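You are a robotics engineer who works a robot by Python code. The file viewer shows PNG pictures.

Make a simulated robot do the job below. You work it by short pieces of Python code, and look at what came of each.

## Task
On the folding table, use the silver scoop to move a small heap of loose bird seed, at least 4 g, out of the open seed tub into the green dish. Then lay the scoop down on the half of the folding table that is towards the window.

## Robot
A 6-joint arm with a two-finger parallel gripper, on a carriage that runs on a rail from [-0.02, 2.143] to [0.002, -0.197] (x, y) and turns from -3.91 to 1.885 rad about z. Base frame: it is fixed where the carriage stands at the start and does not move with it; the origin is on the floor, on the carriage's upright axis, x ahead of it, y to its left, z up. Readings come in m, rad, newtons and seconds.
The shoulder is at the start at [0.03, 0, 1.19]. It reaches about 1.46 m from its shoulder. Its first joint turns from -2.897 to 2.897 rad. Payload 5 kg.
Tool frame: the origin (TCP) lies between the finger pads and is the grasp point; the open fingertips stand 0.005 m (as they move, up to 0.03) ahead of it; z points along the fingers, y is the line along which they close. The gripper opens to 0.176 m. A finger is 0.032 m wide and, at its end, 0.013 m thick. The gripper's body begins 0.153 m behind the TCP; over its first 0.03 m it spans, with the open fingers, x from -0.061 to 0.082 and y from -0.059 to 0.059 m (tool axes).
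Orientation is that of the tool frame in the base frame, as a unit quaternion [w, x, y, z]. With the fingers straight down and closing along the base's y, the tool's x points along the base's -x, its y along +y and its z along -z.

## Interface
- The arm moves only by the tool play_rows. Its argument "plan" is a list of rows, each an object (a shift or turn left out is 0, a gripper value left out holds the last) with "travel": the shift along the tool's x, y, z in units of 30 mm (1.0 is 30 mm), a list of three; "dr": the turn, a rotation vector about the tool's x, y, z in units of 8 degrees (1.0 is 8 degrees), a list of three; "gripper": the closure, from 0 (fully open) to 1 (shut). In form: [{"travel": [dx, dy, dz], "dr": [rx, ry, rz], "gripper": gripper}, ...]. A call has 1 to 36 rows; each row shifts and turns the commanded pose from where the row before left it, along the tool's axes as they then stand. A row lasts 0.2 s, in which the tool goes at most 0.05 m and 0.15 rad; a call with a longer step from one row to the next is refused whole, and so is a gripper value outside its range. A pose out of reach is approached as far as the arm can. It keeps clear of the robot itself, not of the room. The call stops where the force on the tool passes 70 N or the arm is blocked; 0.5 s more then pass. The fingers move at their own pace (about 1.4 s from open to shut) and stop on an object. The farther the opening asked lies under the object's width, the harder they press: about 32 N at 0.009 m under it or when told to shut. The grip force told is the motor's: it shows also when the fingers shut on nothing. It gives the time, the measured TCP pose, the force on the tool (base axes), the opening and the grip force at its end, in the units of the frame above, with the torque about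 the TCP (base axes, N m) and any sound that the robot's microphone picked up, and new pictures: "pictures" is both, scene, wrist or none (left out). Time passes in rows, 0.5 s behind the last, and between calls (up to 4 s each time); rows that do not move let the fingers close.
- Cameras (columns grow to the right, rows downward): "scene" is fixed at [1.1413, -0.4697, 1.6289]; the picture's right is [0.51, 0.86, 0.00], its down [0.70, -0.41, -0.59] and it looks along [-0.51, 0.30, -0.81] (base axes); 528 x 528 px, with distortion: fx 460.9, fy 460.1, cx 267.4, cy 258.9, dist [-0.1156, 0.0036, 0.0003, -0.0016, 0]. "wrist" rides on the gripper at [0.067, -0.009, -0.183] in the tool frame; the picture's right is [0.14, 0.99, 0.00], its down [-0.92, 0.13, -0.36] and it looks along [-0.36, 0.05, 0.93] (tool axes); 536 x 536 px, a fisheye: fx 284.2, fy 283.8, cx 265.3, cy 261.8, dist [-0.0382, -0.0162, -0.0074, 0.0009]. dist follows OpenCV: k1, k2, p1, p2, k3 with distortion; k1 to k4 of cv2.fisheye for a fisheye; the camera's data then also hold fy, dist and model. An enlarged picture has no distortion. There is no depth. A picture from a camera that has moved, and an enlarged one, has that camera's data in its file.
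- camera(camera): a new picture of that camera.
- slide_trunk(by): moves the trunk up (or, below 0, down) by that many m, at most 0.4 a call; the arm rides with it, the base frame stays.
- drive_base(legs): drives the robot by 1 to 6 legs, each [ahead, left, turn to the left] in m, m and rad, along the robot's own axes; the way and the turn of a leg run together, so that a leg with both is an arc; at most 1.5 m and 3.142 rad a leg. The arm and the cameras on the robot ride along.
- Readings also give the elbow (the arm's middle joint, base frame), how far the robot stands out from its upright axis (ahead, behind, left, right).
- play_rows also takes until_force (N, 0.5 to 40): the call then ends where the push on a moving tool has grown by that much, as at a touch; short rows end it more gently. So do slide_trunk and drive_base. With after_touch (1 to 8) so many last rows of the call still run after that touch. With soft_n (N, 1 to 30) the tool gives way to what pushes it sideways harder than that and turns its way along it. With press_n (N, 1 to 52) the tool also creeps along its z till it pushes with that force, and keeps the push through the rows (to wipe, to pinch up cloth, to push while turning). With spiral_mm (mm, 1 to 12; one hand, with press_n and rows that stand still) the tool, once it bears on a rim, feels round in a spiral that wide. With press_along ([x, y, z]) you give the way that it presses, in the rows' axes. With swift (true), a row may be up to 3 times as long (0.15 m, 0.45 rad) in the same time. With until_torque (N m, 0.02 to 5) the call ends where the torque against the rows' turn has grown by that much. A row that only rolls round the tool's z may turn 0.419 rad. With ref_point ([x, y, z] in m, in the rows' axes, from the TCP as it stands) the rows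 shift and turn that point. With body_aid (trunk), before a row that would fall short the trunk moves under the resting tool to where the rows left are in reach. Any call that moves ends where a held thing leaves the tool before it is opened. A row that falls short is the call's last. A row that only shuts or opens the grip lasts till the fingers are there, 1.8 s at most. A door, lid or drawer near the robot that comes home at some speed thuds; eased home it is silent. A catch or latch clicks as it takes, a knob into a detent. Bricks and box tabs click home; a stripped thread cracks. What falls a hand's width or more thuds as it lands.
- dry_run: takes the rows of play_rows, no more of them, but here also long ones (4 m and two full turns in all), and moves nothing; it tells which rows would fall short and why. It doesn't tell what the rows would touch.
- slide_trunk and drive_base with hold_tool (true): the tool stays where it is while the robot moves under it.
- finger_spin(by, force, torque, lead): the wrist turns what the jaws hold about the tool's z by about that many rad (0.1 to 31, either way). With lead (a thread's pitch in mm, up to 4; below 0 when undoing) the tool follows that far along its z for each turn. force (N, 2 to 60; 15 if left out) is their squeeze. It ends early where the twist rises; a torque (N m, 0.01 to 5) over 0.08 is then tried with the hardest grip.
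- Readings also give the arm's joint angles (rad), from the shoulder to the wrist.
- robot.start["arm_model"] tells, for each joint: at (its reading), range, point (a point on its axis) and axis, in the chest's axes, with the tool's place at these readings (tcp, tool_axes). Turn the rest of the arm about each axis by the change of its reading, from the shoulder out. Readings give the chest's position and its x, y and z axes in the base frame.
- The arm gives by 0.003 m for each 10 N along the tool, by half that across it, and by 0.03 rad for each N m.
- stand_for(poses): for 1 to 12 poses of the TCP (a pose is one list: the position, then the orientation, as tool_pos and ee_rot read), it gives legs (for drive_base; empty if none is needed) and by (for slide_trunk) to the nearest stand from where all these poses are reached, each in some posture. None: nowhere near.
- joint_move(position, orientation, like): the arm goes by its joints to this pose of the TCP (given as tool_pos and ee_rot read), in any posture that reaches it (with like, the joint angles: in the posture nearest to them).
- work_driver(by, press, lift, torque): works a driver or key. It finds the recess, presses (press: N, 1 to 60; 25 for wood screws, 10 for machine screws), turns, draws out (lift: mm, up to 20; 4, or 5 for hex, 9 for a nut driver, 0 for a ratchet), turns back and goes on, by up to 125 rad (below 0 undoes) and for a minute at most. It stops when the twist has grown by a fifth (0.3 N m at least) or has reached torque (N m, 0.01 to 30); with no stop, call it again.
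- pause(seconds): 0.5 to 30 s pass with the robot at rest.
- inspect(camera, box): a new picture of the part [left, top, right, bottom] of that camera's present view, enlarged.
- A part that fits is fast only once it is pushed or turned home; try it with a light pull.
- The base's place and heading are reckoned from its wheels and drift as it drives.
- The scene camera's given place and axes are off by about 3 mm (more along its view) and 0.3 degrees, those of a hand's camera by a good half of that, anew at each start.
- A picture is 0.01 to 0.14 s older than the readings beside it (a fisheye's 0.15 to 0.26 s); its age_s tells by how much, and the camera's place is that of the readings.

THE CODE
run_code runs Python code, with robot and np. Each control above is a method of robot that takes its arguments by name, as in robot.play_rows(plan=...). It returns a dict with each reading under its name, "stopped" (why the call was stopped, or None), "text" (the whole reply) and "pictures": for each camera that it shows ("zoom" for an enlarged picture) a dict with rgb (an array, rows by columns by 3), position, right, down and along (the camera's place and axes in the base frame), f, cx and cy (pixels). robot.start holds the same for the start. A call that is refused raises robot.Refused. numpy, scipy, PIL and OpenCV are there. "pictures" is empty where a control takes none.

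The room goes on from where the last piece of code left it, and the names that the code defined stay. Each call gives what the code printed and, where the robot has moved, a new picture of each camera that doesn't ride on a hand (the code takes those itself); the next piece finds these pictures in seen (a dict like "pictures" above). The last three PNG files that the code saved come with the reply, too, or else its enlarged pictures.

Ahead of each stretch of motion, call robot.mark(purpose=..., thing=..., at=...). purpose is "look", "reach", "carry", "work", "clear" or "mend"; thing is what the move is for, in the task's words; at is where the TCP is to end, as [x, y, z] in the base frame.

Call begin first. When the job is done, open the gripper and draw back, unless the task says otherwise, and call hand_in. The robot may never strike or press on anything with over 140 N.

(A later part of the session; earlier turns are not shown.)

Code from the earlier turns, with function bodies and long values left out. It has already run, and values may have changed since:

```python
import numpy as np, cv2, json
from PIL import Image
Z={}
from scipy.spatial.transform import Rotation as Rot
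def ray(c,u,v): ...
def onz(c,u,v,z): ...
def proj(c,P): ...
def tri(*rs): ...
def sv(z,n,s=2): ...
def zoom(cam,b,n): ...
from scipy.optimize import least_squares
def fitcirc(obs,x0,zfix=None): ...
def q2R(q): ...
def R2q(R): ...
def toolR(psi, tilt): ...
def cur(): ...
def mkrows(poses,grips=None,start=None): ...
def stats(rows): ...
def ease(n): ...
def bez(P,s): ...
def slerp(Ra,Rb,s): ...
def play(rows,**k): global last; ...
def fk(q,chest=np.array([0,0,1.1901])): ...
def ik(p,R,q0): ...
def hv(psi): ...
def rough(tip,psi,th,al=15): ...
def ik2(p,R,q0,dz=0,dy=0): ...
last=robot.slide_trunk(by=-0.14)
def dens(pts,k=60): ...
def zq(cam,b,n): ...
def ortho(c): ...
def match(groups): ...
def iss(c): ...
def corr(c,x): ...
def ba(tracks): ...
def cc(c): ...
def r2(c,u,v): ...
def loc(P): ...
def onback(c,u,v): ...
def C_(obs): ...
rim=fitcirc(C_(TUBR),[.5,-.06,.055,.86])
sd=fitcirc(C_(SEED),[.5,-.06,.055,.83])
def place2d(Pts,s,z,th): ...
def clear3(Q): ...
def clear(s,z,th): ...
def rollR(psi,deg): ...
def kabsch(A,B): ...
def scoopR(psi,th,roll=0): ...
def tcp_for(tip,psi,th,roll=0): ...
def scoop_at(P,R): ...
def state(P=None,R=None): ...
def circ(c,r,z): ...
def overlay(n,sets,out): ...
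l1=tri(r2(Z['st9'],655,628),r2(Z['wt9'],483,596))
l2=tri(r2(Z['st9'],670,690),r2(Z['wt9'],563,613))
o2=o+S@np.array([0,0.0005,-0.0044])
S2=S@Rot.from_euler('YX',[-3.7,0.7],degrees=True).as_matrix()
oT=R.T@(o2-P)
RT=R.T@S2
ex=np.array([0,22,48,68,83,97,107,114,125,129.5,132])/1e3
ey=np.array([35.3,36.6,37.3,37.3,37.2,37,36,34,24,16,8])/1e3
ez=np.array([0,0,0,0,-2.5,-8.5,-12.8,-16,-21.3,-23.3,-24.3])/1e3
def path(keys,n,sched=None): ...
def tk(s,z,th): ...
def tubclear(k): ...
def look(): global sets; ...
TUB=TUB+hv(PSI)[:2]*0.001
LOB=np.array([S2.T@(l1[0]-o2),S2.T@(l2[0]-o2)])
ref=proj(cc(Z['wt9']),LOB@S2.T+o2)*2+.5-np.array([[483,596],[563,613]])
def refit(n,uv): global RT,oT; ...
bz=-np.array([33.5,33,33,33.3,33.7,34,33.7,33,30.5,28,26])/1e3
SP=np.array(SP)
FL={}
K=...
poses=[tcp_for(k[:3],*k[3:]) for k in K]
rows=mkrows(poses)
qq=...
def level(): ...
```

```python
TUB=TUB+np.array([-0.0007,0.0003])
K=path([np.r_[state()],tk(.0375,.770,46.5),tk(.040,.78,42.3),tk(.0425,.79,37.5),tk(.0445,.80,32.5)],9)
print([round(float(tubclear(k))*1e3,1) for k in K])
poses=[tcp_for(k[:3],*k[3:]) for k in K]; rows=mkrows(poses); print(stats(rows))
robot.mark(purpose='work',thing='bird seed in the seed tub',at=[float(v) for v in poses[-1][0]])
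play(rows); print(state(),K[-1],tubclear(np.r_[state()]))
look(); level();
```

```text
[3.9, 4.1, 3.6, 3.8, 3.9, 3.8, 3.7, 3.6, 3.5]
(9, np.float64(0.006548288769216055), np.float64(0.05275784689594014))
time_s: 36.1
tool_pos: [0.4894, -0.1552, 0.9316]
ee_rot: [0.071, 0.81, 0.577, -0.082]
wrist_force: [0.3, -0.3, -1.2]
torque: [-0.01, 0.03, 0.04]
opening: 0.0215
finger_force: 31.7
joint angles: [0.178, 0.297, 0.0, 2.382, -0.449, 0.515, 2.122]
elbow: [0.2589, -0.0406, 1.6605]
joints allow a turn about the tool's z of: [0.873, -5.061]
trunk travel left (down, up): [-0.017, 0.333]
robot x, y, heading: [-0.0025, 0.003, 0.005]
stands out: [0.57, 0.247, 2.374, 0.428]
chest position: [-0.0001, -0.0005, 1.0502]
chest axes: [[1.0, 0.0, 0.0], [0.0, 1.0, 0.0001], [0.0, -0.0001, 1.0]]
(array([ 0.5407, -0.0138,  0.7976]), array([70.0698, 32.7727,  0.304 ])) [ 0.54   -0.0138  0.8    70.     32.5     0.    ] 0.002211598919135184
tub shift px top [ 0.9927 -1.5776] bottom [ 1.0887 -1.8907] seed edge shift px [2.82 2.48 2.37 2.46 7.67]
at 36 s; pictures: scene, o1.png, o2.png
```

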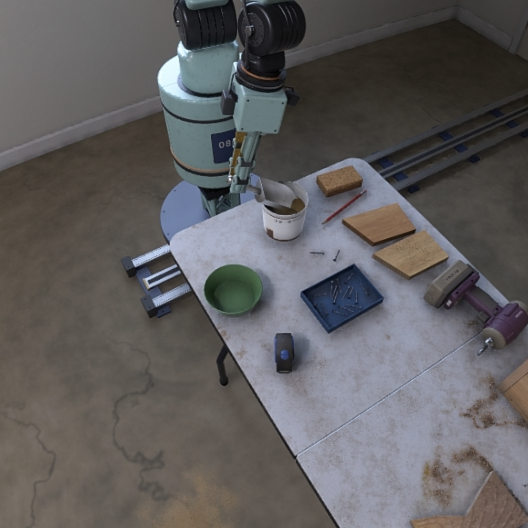

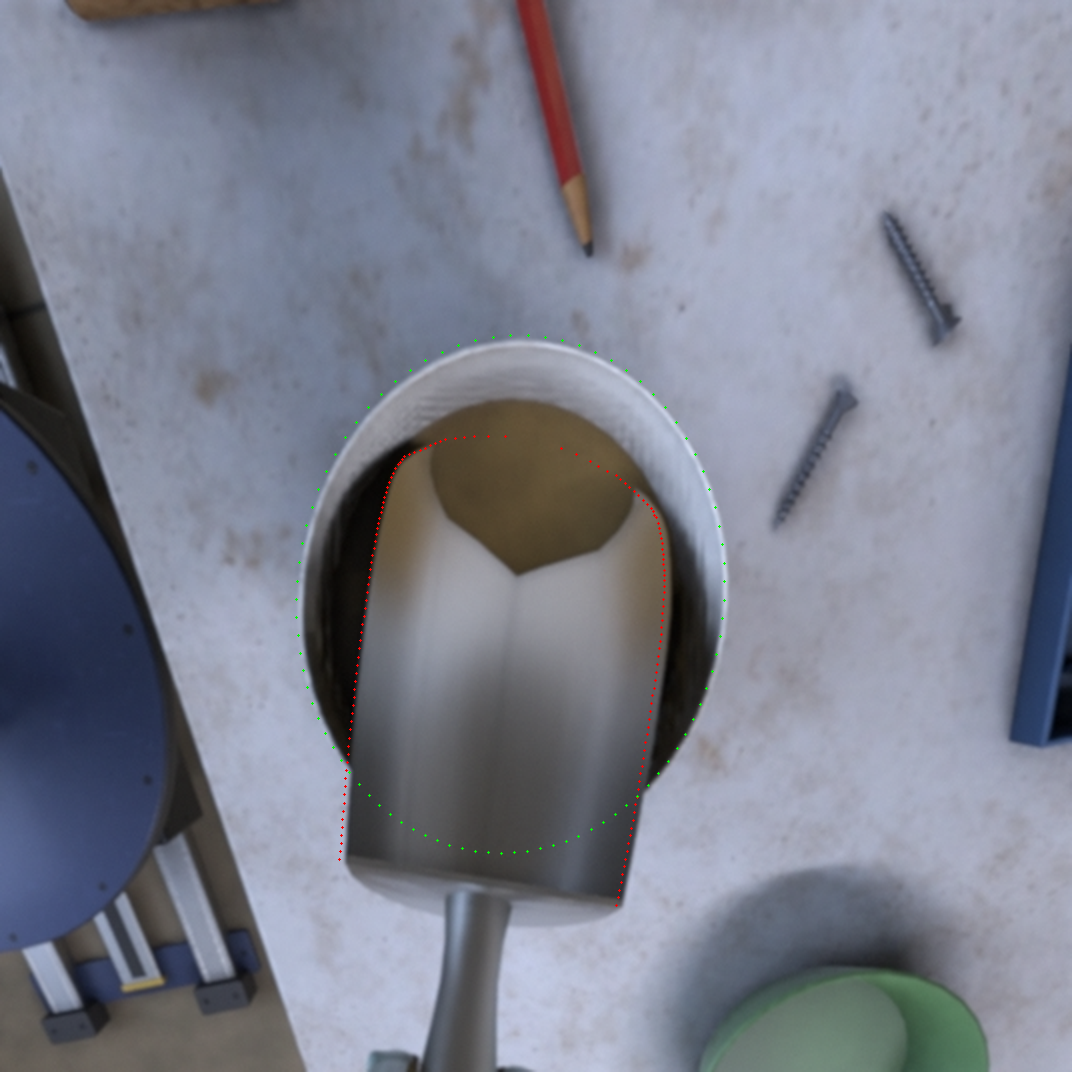

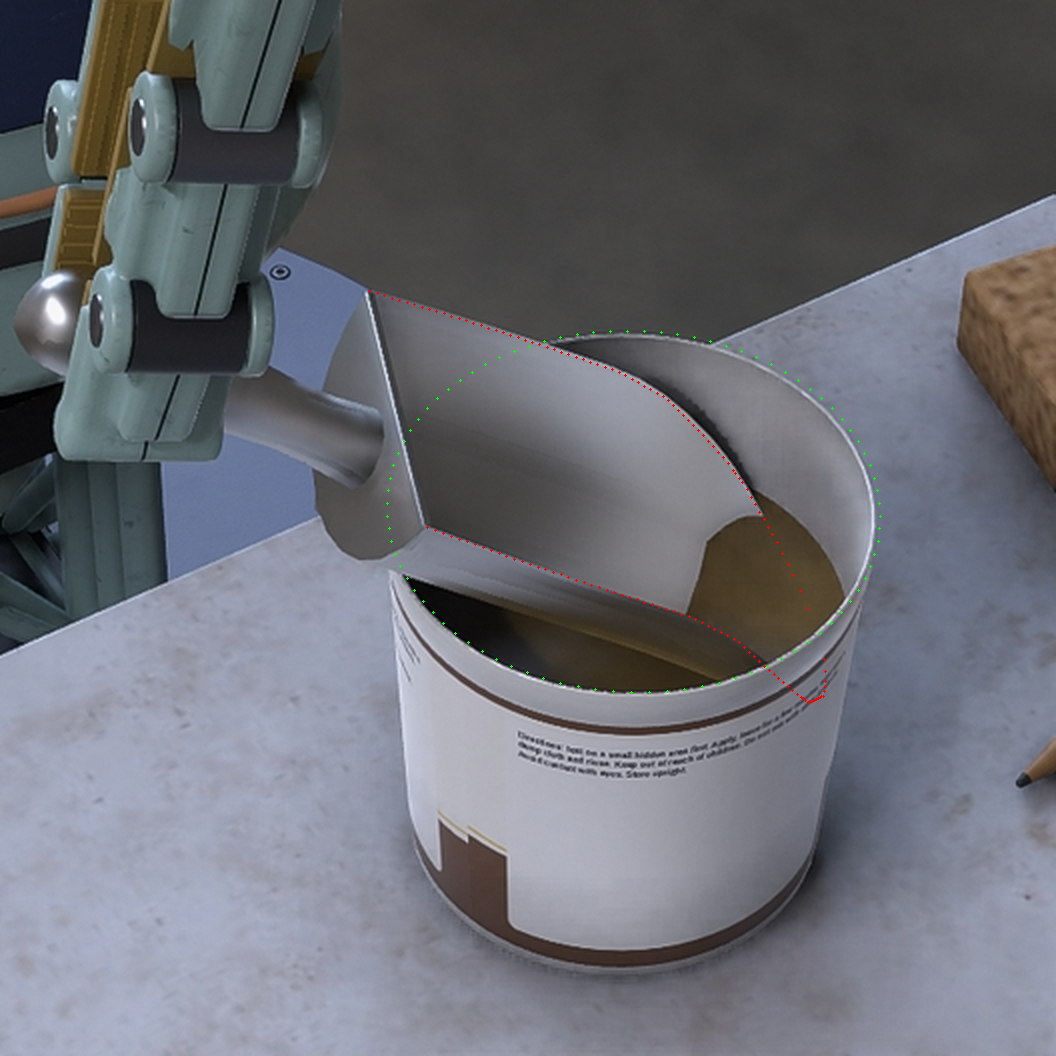

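```python
r=robot.pause(seconds=1.5); print(r['text']); print(r['wrist_force'],r['torque']); level()
```

```text
time_s: 37.6
tool_pos: [0.4895, -0.1551, 0.9316]
ee_rot: [0.072, 0.81, 0.577, -0.08]
wrist_force: [-0.4, 1.3, -1.0]
mean force: [0.12, -0.15, -1.4]
torque: [-0.06, 0.01, 0.01]
opening: 0.0215
finger_force: 31.7
joint angles: [0.178, 0.297, 0.0, 2.382, -0.45, 0.517, 2.124]
elbow: [0.2589, -0.0406, 1.6605]
trunk travel left (down, up): [-0.017, 0.333]
robot x, y, heading: [-0.0025, 0.003, 0.005]
stands out: [0.571, 0.247, 2.374, 0.428]
chest position: [-0.0001, -0.0004, 1.0502]
chest axes: [[1.0, 0.0, 0.0], [0.0, 1.0, 0.0], [0.0, 0.0, 1.0]]
[-0.4, 1.3, -1.0] [-0.06, 0.01, 0.01]
tub shift px top [ 0.9959 -1.5789] bottom [ 1.0885 -1.8915] seed edge shift px [2.87 2.5  2.38 2.43 7.7 ]
at 38 s; pictures: scene, 077_zoom.png
```

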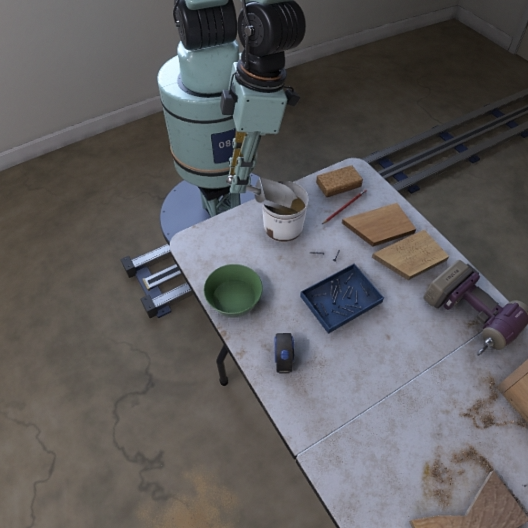

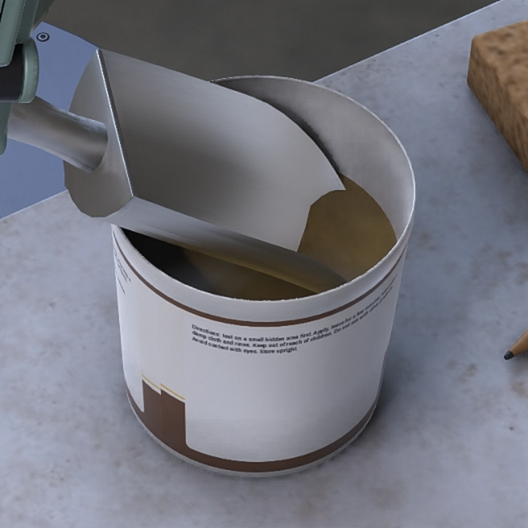

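```python
K=path([np.r_[state()],tk(.046,.803,29.8),tk(.0465,.808,27.2)],4)
print([round(float(tubclear(k))*1e3,1) for k in K])
poses=[tcp_for(k[:3],*k[3:]) for k in K]; rows=mkrows(poses)
robot.mark(purpose='work',thing='bird seed in the seed tub',at=[float(v) for v in poses[-1][0]])
play(rows); print(state(),K[-1],tubclear(np.r_[state()]))
look(); level();
```

```text
[2.1, 1.9, 1.5, 1.7]
time_s: 38.7
tool_pos: [0.4852, -0.1658, 0.9299]
ee_rot: [0.048, 0.813, 0.579, -0.04]
wrist_force: [0.2, 0.6, -0.9]
torque: [-0.07, 0.02, -0.01]
opening: 0.0215
finger_force: 32.0
joint angles: [0.262, 0.286, 0.0, 2.398, -0.286, 0.45, 1.901]
elbow: [0.2509, -0.0568, 1.6614]
joints allow a turn about the tool's z of: [1.047, -4.887]
trunk travel left (down, up): [-0.017, 0.333]
robot x, y, heading: [-0.0025, 0.003, 0.005]
stands out: [0.556, 0.247, 2.374, 0.428]
chest position: [-0.0001, -0.0004, 1.0503]
chest axes: [[1.0, 0.0, 0.0], [0.0, 1.0, 0.0], [0.0, 0.0, 1.0]]
(array([ 0.5415, -0.0133,  0.8109]), array([69.8659, 27.2992, -0.3284])) [ 0.5406 -0.012   0.808  70.     27.2     0.    ] 0.0038339831697228
tub shift px top [ 0.9947 -1.5785] bottom [ 1.0877 -1.892 ] seed edge shift px [-15.37 -20.96 -14.64   2.44   7.72]
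at 39 s; pictures: scene, o1.png, o2.png
```

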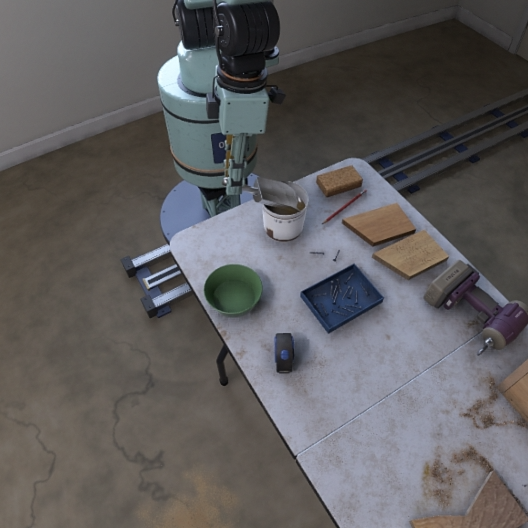

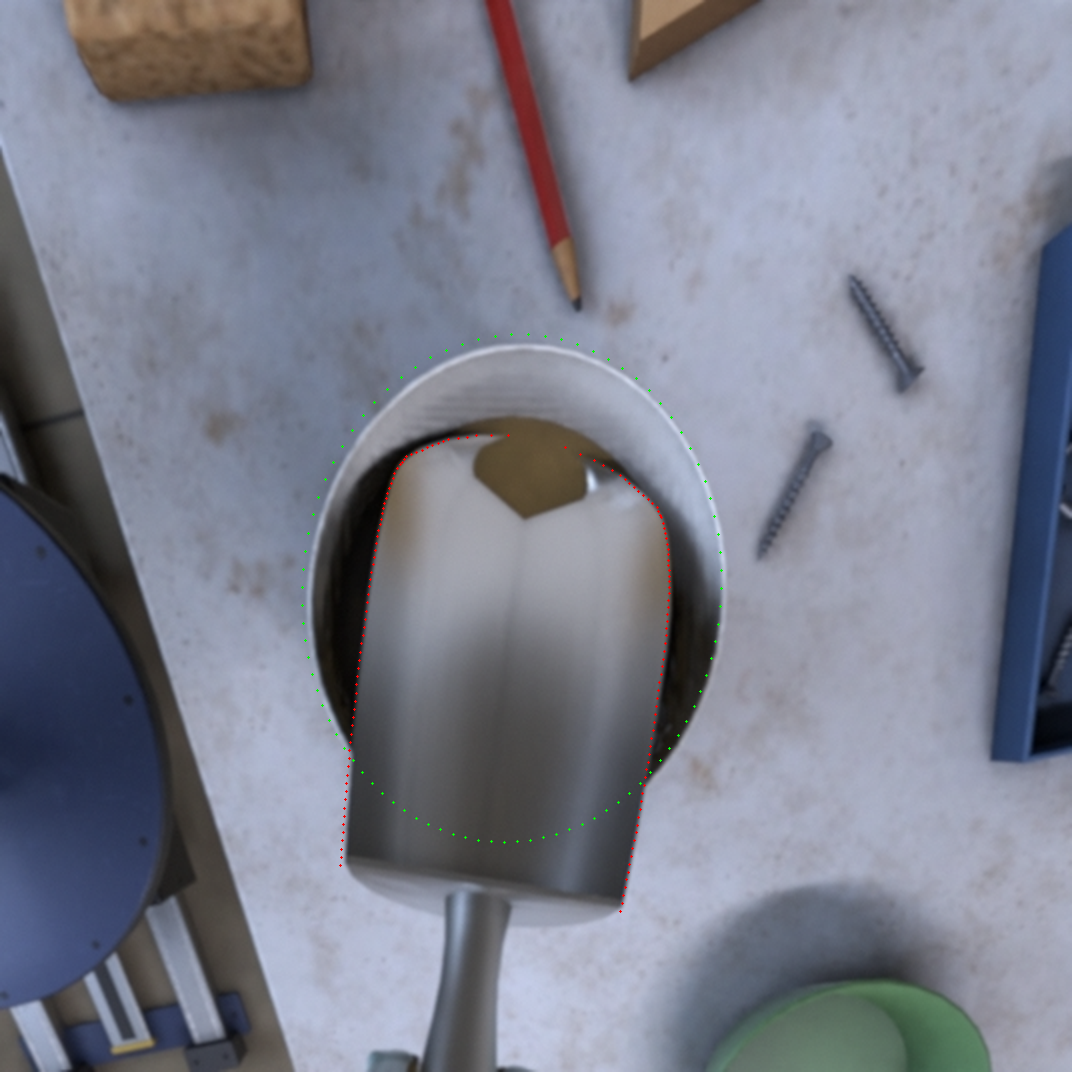

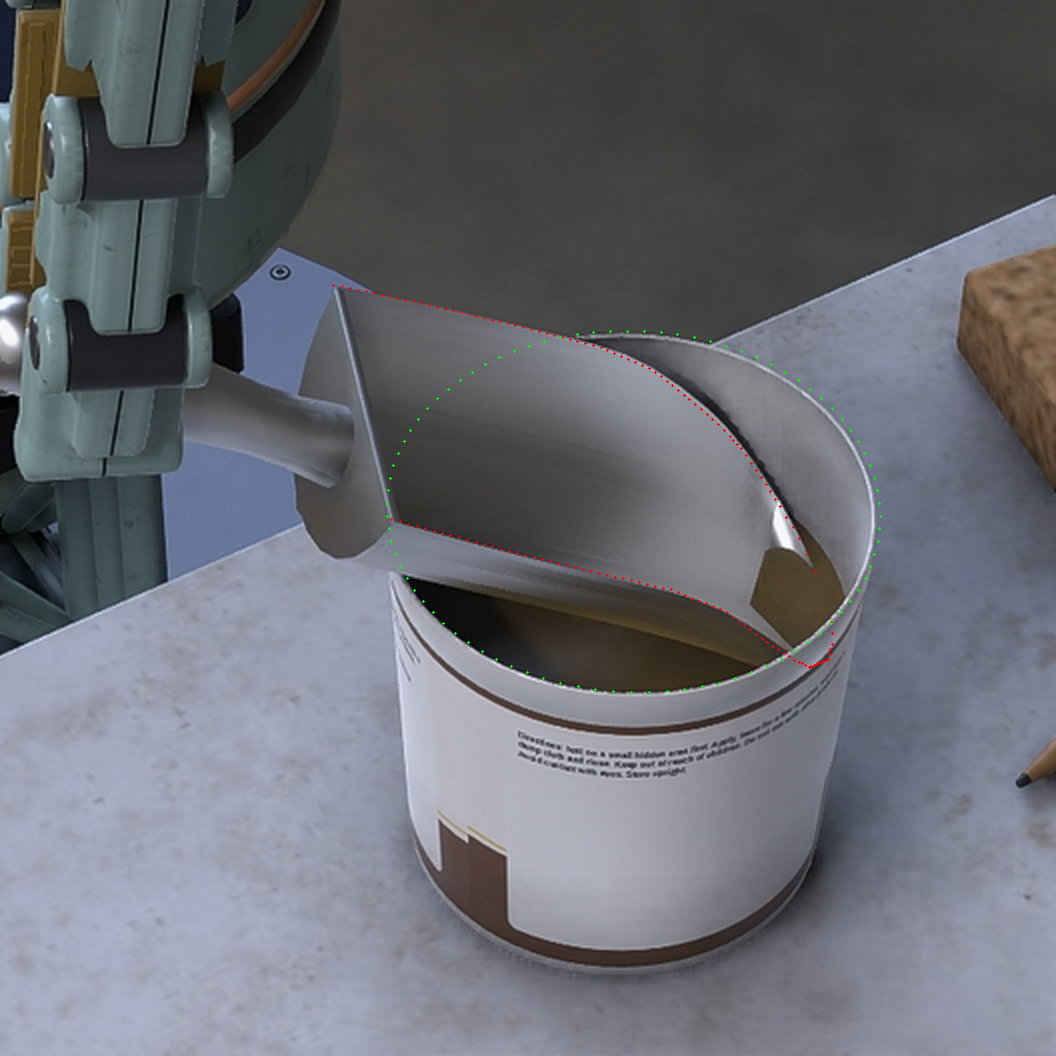

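```python
from scipy.ndimage import map_coordinates, gaussian_filter1d
def edges(im,c,r,z,angs,ch=2,w=0.003):
    cam=cc(Z['tub']); I=im[...,ch].astype(float); rr=np.linspace(-w,w,61); o=[]
    for a in np.radians(angs):
        pr=0
        for da in (-.02,0,.02):
            uv=proj(cam,np.stack([c[0]+(r+rr)*np.cos(a+da),c[1]+(r+rr)*np.sin(a+da),np.full(61,z)],1)); pr=pr+map_coordinates(I,[uv[:,1],uv[:,0]],order=3)
        g_=np.abs(gaussian_filter1d(pr,3,order=1)); i=np.argmax(g_[1:-1])+1
        o.append(rr[i]+(rr[1]-rr[0])*.5*(g_[i-1]-g_[i+1])/(g_[i-1]-2*g_[i]+g_[i+1]))
    return np.array(o)*1e3
def level2(show=False):
    im=zq('scene',[245,170,325,250],'lv')['rgb']; A=Z['tub']['rgb']
    an=np.arange(-110,130,6); d=edges(im,rim[0][:2],rim[0][2],rim[0][3],an)-edges(A,rim[0][:2],rim[0][2],rim[0][3],an)
    M=np.stack([np.cos(np.radians(an)),np.sin(np.radians(an))],1); t=least_squares(lambda x:M@x-d,[0,0],loss='cauchy',f_scale=.1).x
    a2=np.arange(78,125,4); d2=edges(im,sd[0][:2],sd[0][2],sd[0][3],a2)-edges(A,sd[0][:2],sd[0][2],sd[0][3],a2)
    print('tub shift mm',t,'res',np.median(np.abs(M@t-d)).round(3),'seed edge beyond that mm',np.round(d2-t[0]*np.cos(np.radians(a2))-t[1]*np.sin(np.radians(a2)),2))
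level2()
zoom('wrist',[215,45,350,190],'wsc'); sv(Z['lv'],'lv')
```

```text
tub shift mm [-0.1914  0.8378] res 0.056 seed edge beyond that mm [ 0.05  0.08  0.02 -2.96 -2.12 -1.08  0.29  1.65  0.61  1.72 -2.54 -1.41]
at 39 s; pictures: wsc.png, lv.png
```

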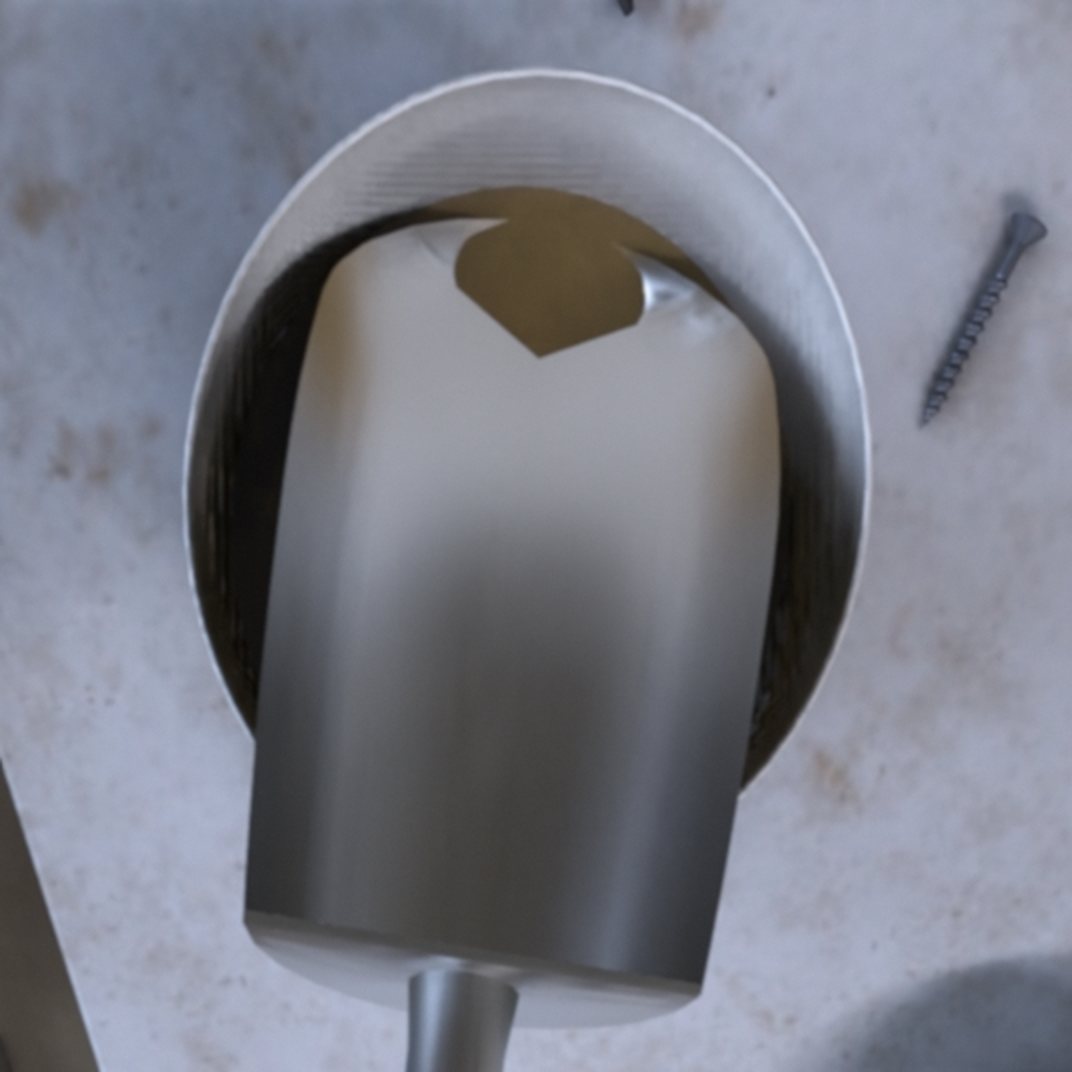

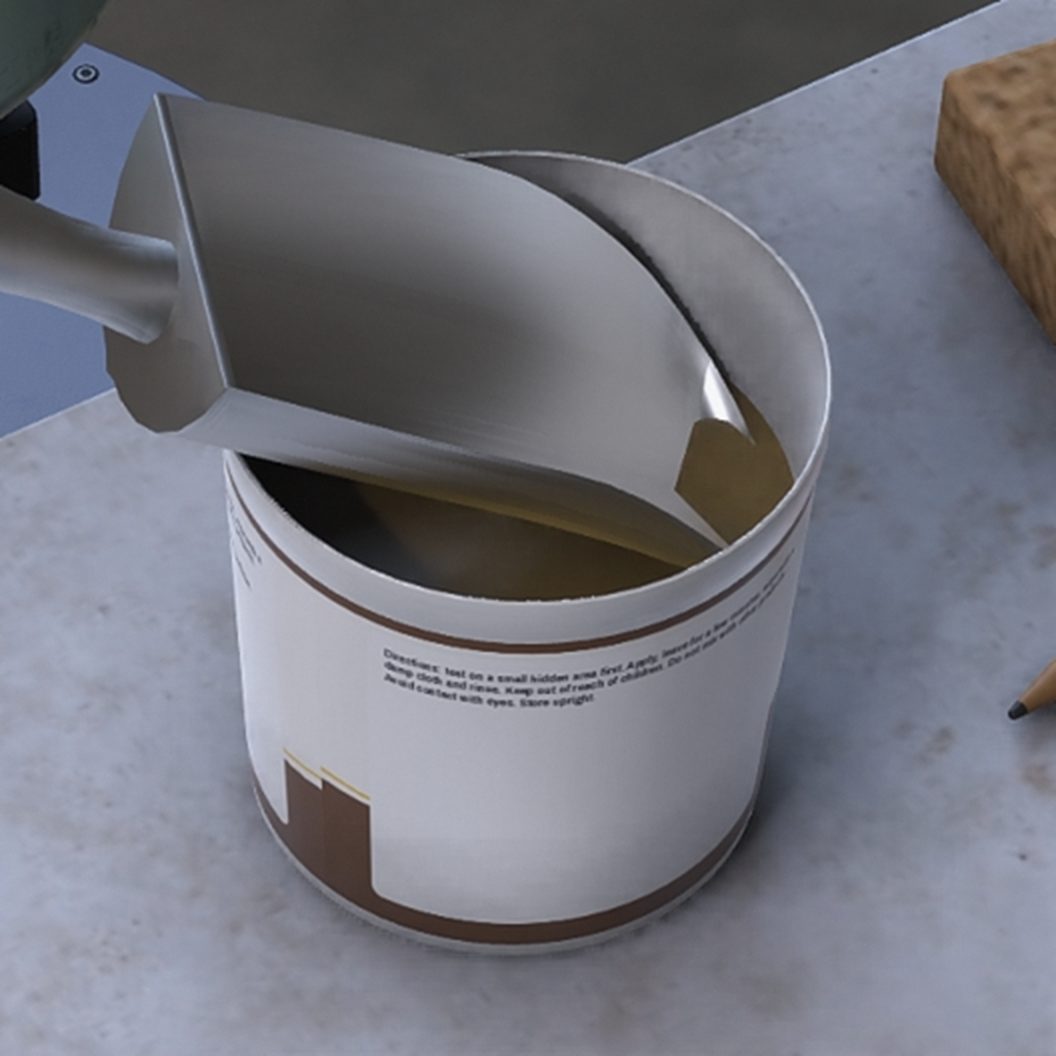

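```python
K=path([np.r_[state()],tk(.047,.819,22.5),tk(.046,.830,18)],4)
print([round(float(tubclear(k))*1e3,1) for k in K])
poses=[tcp_for(k[:3],*k[3:]) for k in K]; rows=mkrows(poses)
robot.mark(purpose='work',thing='bird seed in the seed tub',at=[float(v) for v in poses[-1][0]])
play(rows); print(state(),K[-1],tubclear(np.r_[state()]))
level2(); zoom('wrist',[215,45,350,190],'wsc'); sv(Z['lv'],'lv')
```

```text
[3.4, 3.0, 4.0, 4.9]
time_s: 39.9
tool_pos: [0.4788, -0.1803, 0.9201]
ee_rot: [-0.002, 0.815, 0.579, 0.027]
wrist_force: [-0.3, -1.4, -1.3]
torque: [-0.01, 0.01, 0.03]
opening: 0.0215
finger_force: 31.5
joint angles: [0.414, 0.298, 0.0, 2.403, 0.117, 0.421, 1.384]
elbow: [0.2423, -0.0934, 1.6591]
joints allow a turn about the tool's z of: [1.571, -4.363]
trunk travel left (down, up): [-0.017, 0.333]
robot x, y, heading: [-0.0025, 0.003, 0.005]
stands out: [0.541, 0.247, 2.374, 0.428]
chest position: [-0.0001, -0.0004, 1.0502]
chest axes: [[1.0, 0.0, 0.0], [0.0, 1.0, 0.0001], [0.0, -0.0001, 1.0]]
(array([ 0.5405, -0.0111,  0.8298]), array([70.0263, 17.7216,  0.0717])) [ 0.5405 -0.0124  0.83   70.     18.      0.    ] 0.0046352225133918625
tub shift mm [-0.3047  2.0257] res 0.073 seed edge beyond that mm [-1.14 -4.24 -0.54 -0.68  0.19  0.12  0.67  0.63 -2.12 -2.83 -2.55 -2.09]
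at 40 s; pictures: scene, wsc.png, lv.png
```

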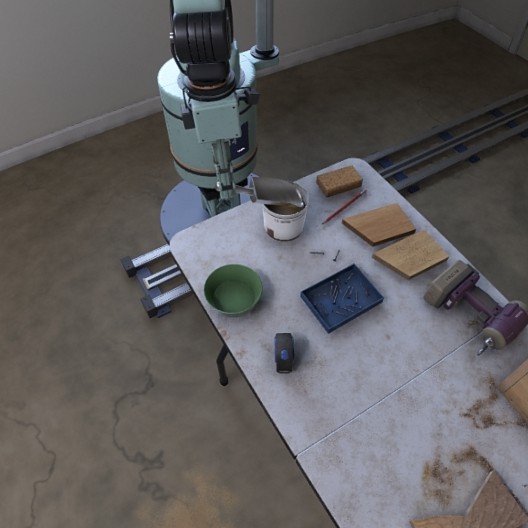

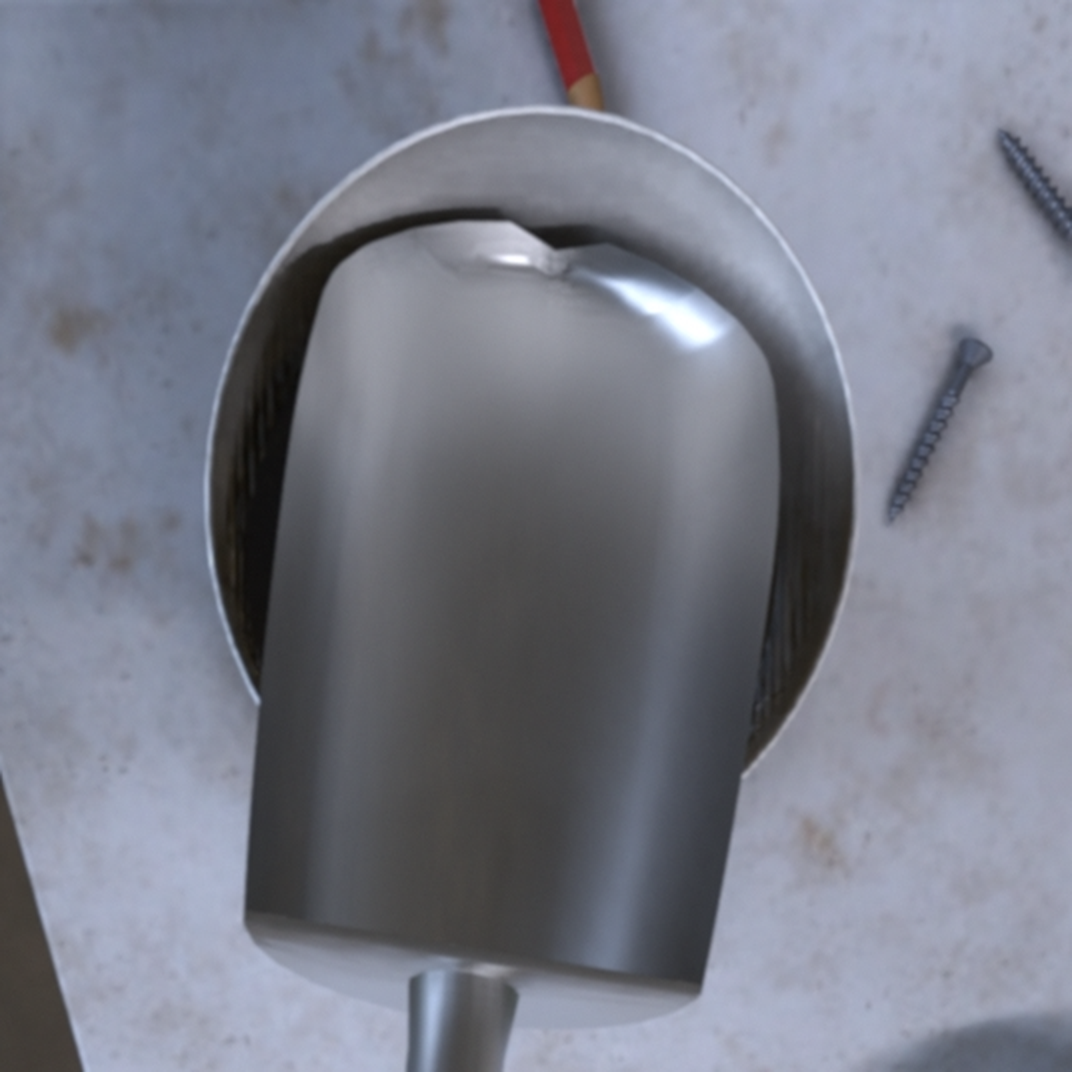

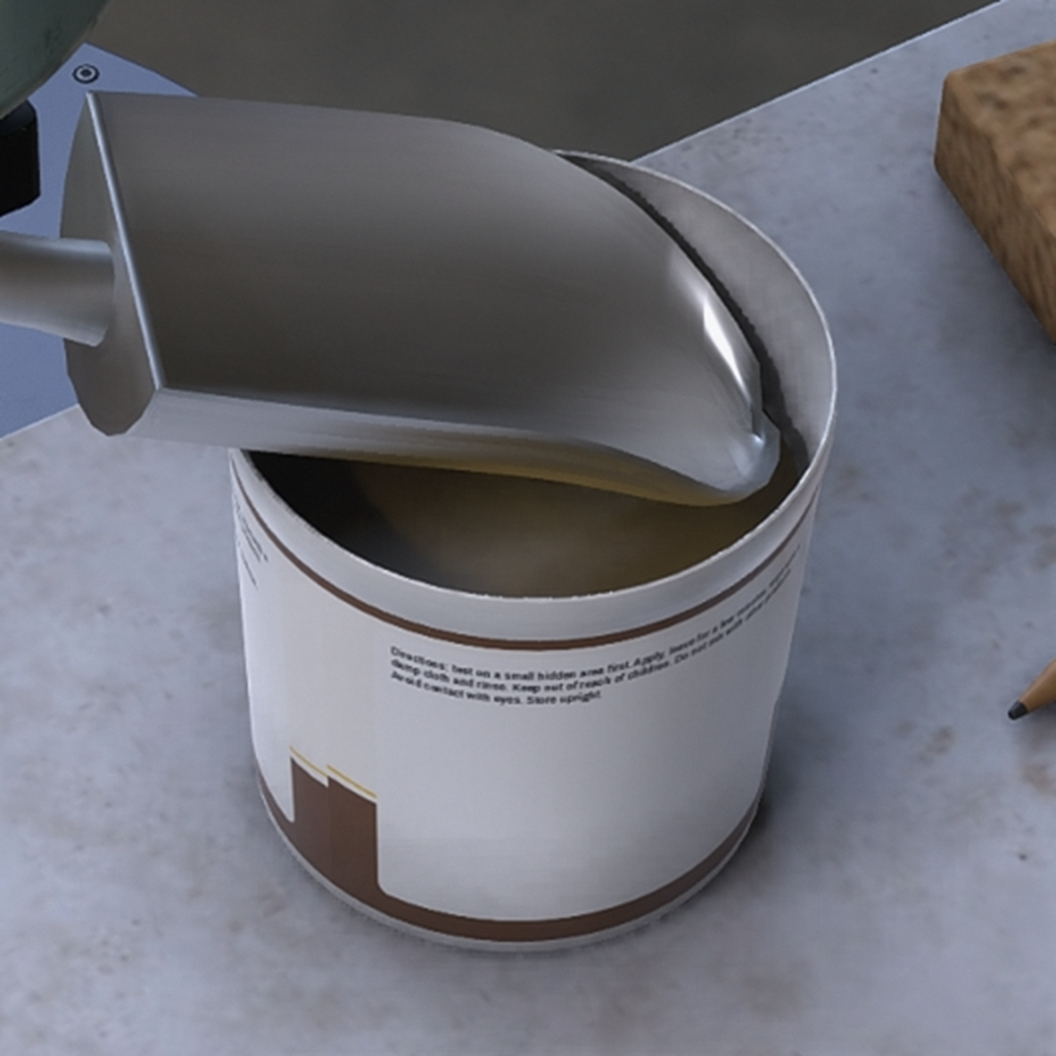

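```python
TUB=np.array([0.5246,-0.0553])
def go(keys,n,purpose='mend',thing='bird seed in the seed tub',**kw):
    K=path([np.r_[state()]]+keys,n); print([round(float(tubclear(k))*1e3,1) for k in K])
    poses=[tcp_for(k[:3],*k[3:]) for k in K]; rows=mkrows(poses); print(stats(rows))
    robot.mark(purpose=purpose,thing=thing,at=[float(v) for v in poses[-1][0]])
    global last
    last=robot.play_rows(plan=rows,**kw)
    print({k:last[k] for k in('stopped','time_s','wrist_force','torque','opening','joint angles')},[l for l in last['text'].split('\n') if 'sound' in l or 'heard' in l]); print(state(),K[-1],round(tubclear(np.r_[state()]),4))
go([tk(.024,.826,30),tk(.014,.815,37),tk(.028,.803,37),tk(.0425,.791,37)],12)
level2(); zoom('wrist',[215,45,350,190],'wsc'); sv(Z['lv'],'lv')
```

```text
[5.2, 6.8, 8.7, 10.2, 10.9, 9.8, 5.7, 4.3, 4.4, 3.9, 3.8, 3.7]
(12, np.float64(0.011494453586521982), np.float64(0.07854107500181931))
{'stopped': None, 'time_s': 42.5, 'wrist_force': [1.7, 0.3, -0.9], 'torque': [-0.04, 0.05, -0.04], 'opening': 0.0215, 'joint angles': [0.112, 0.305, 0.0, 2.381, -0.557, 0.569, 2.276]} []
(array([ 0.5373, -0.0152,  0.791 ]), array([70.1643, 36.9749,  0.1046])) [ 0.5391 -0.0154  0.791  70.     37.      0.    ] 0.0032
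tub shift mm [-0.3569  2.0031] res 0.066 seed edge beyond that mm [ 0.06  0.06  0.06  0.07  0.06  0.06  0.06  0.05  0.05 -0.04  0.04  0.14]
at 43 s; pictures: scene, wsc.png, lv.png
```

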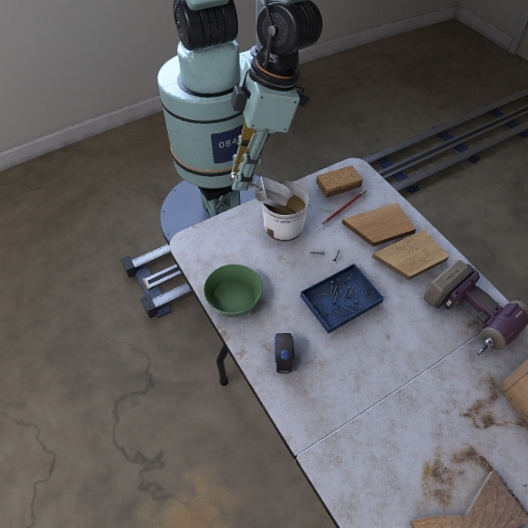

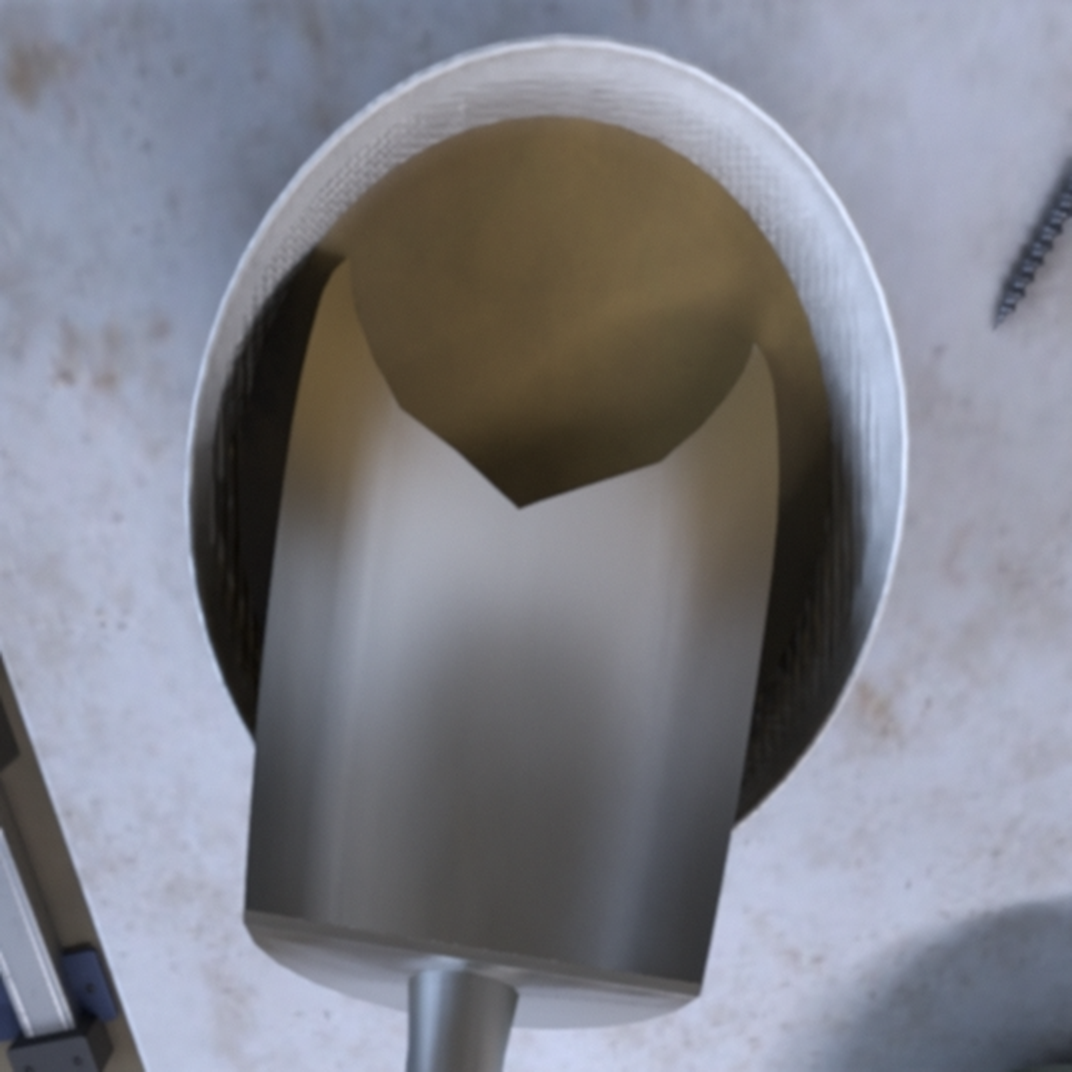

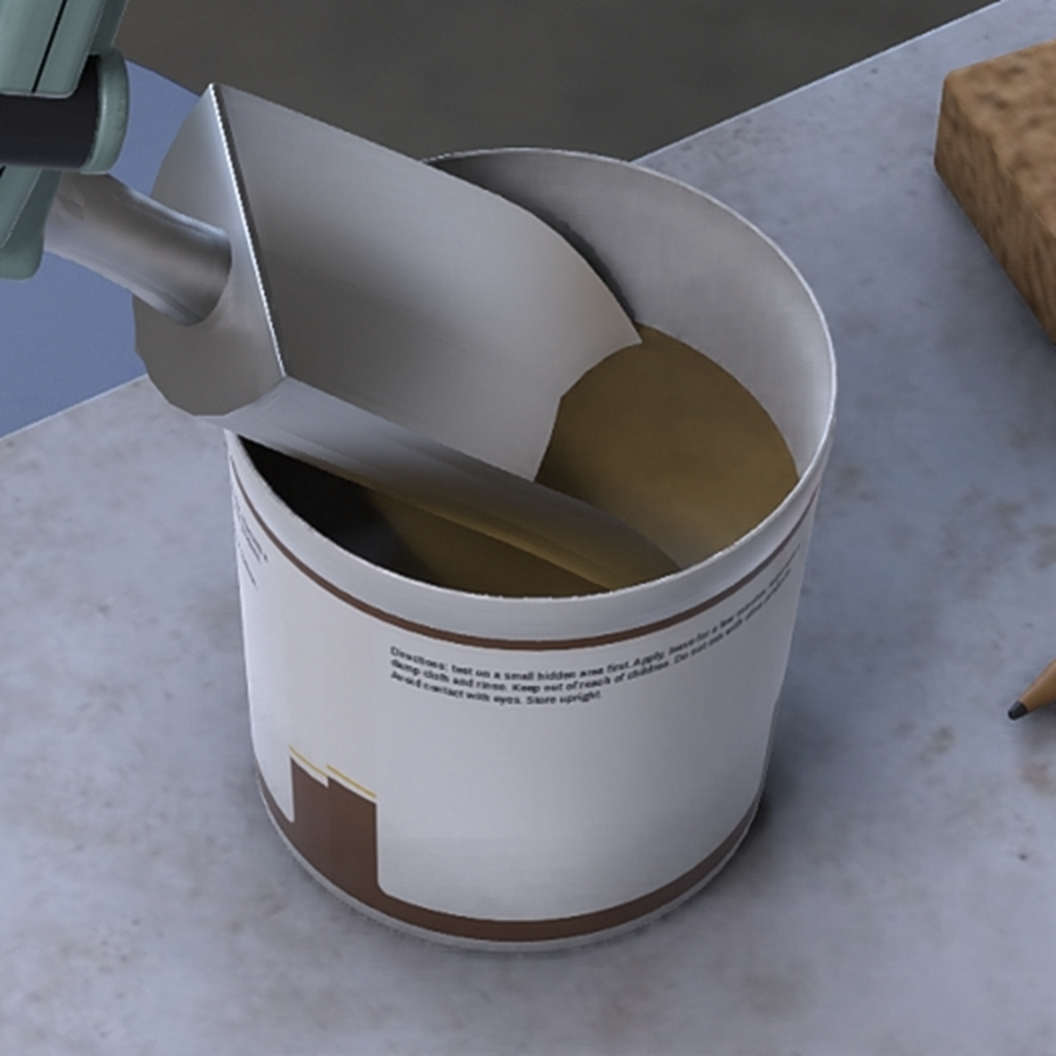

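```python
def level2():
    im=zq('scene',[245,170,325,250],'lv')['rgb']; A=Z['tub']['rgb']
    global TS
    an=np.arange(-110,130,6); d=edges(im,rim[0][:2]+TS,rim[0][2],rim[0][3],an)-edges(A,rim[0][:2],rim[0][2],rim[0][3],an)
    M=np.stack([np.cos(np.radians(an)),np.sin(np.radians(an))],1); t=least_squares(lambda x:M@x-d,[0,0],loss='cauchy',f_scale=.1).x
    TS=TS+t/1e3
    a2=np.arange(78,125,4); d2=edges(im,sd[0][:2]+TS,sd[0][2],sd[0][3],a2)-edges(A,sd[0][:2],sd[0][2],sd[0][3],a2)
    print('tub shift mm',TS*1e3,'res',np.median(np.abs(M@t-d)).round(3),'seed edge mm',np.round(d2,2)); return np.median(d2)
TS=np.array([-.00036,.002])
go([tk(.041,.781,40.7),tk(.0385,.771,44.5)],5)
d=level2()
if abs(d)<.2:
    go([tk(.0355,.762,49),tk(.031,.754,53.5)],5); d=level2()
zoom('wrist',[205,45,360,200],'wsc'); sv(Z['lv'],'lv')
```

```text
[3.0, 2.4, 1.9, 1.4, 0.8]
(5, np.float64(0.005015726395925336), np.float64(0.03887702642538228))
{'stopped': None, 'time_s': 44.0, 'wrist_force': [-0.6, 1.0, -0.5], 'torque': [-0.06, 0.08, -0.03], 'opening': 0.0215, 'joint angles': [0.0, 0.354, 0.0, 2.354, -0.682, 0.675, 2.487]} []
(array([ 0.5391, -0.0186,  0.7719]), array([70.1353, 44.4998,  0.0413])) [ 0.5378 -0.0191  0.771  70.     44.5     0.    ] 0.002
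tub shift mm [-2.0858 -0.106 ] res 0.271 seed edge mm [0.53 0.58 0.56 0.59 0.62 0.63 0.62 0.6  0.57 0.52 0.52 0.47]
at 44 s; pictures: scene, wsc.png, lv.png
```

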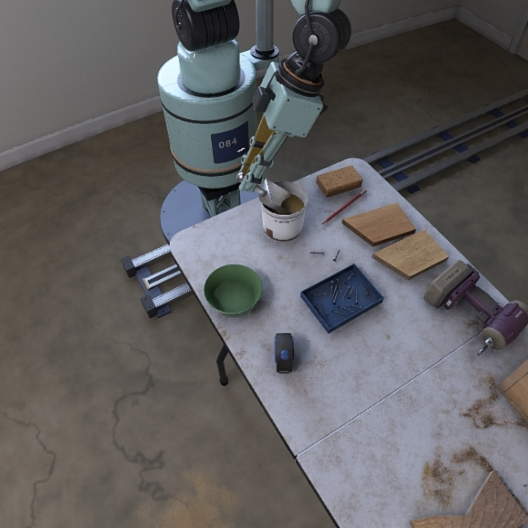

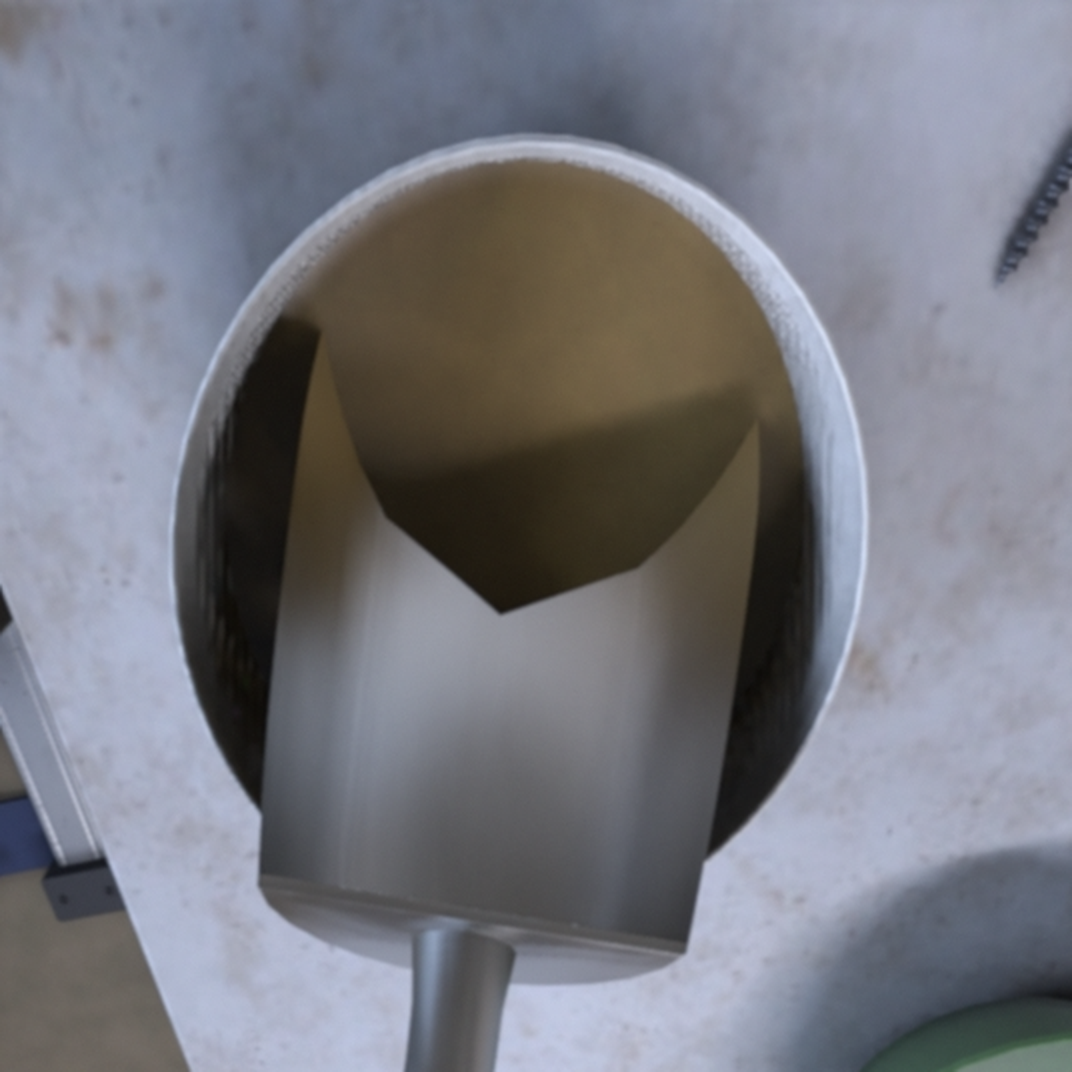

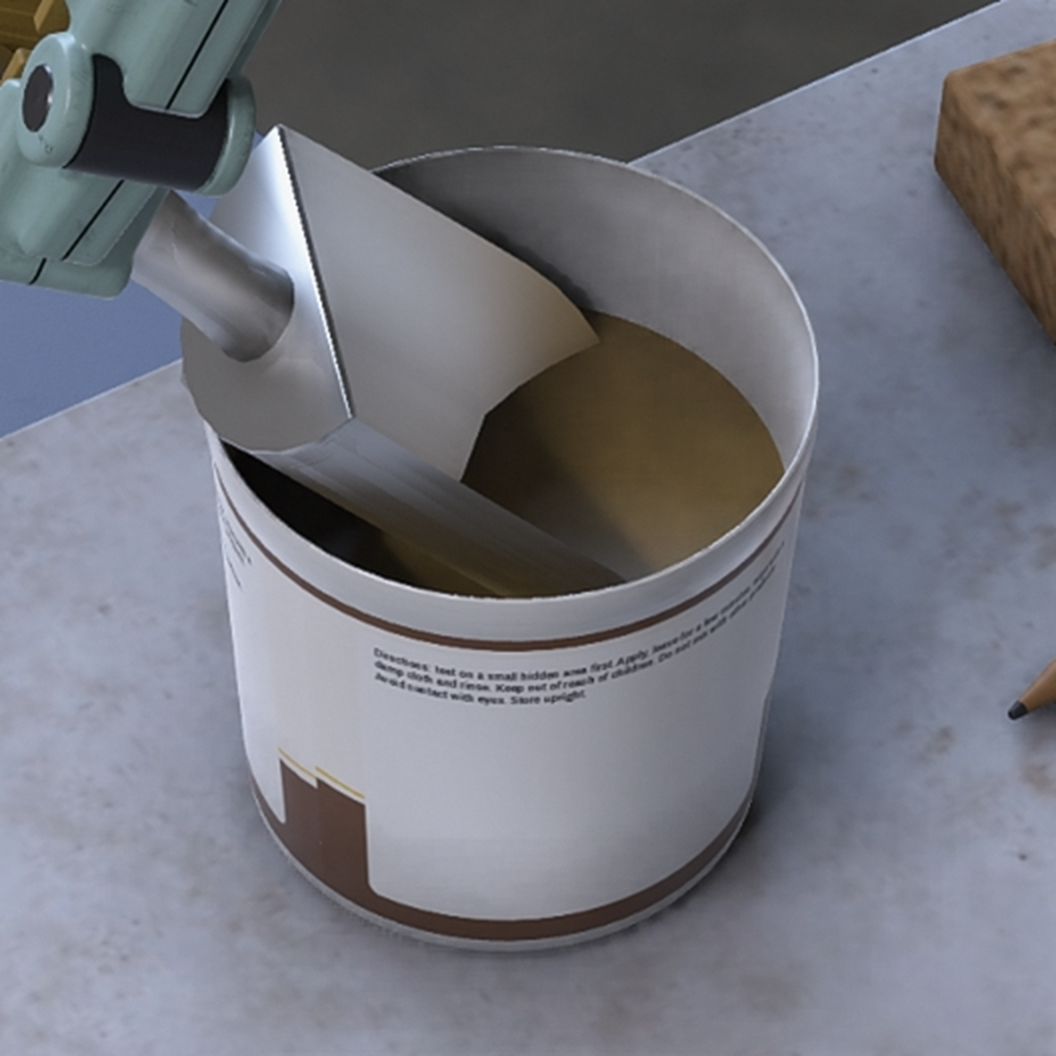

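```python
TUB=np.array([0.5242,-0.0558])
go([tk(.0335,.762,51),tk(.027,.750,57.5)],5,until_force=3); d=level2()
zoom('wrist',[205,45,360,200],'wsc'); sv(Z['lv'],'lv'); sv(robot.camera(camera='wrist')['pictures']['wrist'],'w5')
```

```text
[3.0, 4.3, 5.4, 6.2, 6.4]
(5, np.float64(0.007890337614337505), np.float64(0.06712802160841091))
{'stopped': None, 'time_s': 45.9, 'wrist_force': [0.2, 0.1, 1.8], 'torque': [0.1, 0.0, 0.02], 'opening': 0.0215, 'joint angles': [-0.159, 0.449, 0.0, 2.302, -0.775, 0.885, 2.71]} []
(array([ 0.5337, -0.0304,  0.7494]), array([69.8054, 57.5764, -0.0427])) [ 0.5334 -0.0304  0.75   70.     57.5     0.    ] 0.0064
tub shift mm [-1.335  -0.4359] res 0.065 seed edge mm [0.01 0.02 0.02 0.02 0.04 0.01 0.   0.02 0.02 0.02 0.01 0.05]
at 48 s; pictures: scene, wsc.png, lv.png, w5.png
```

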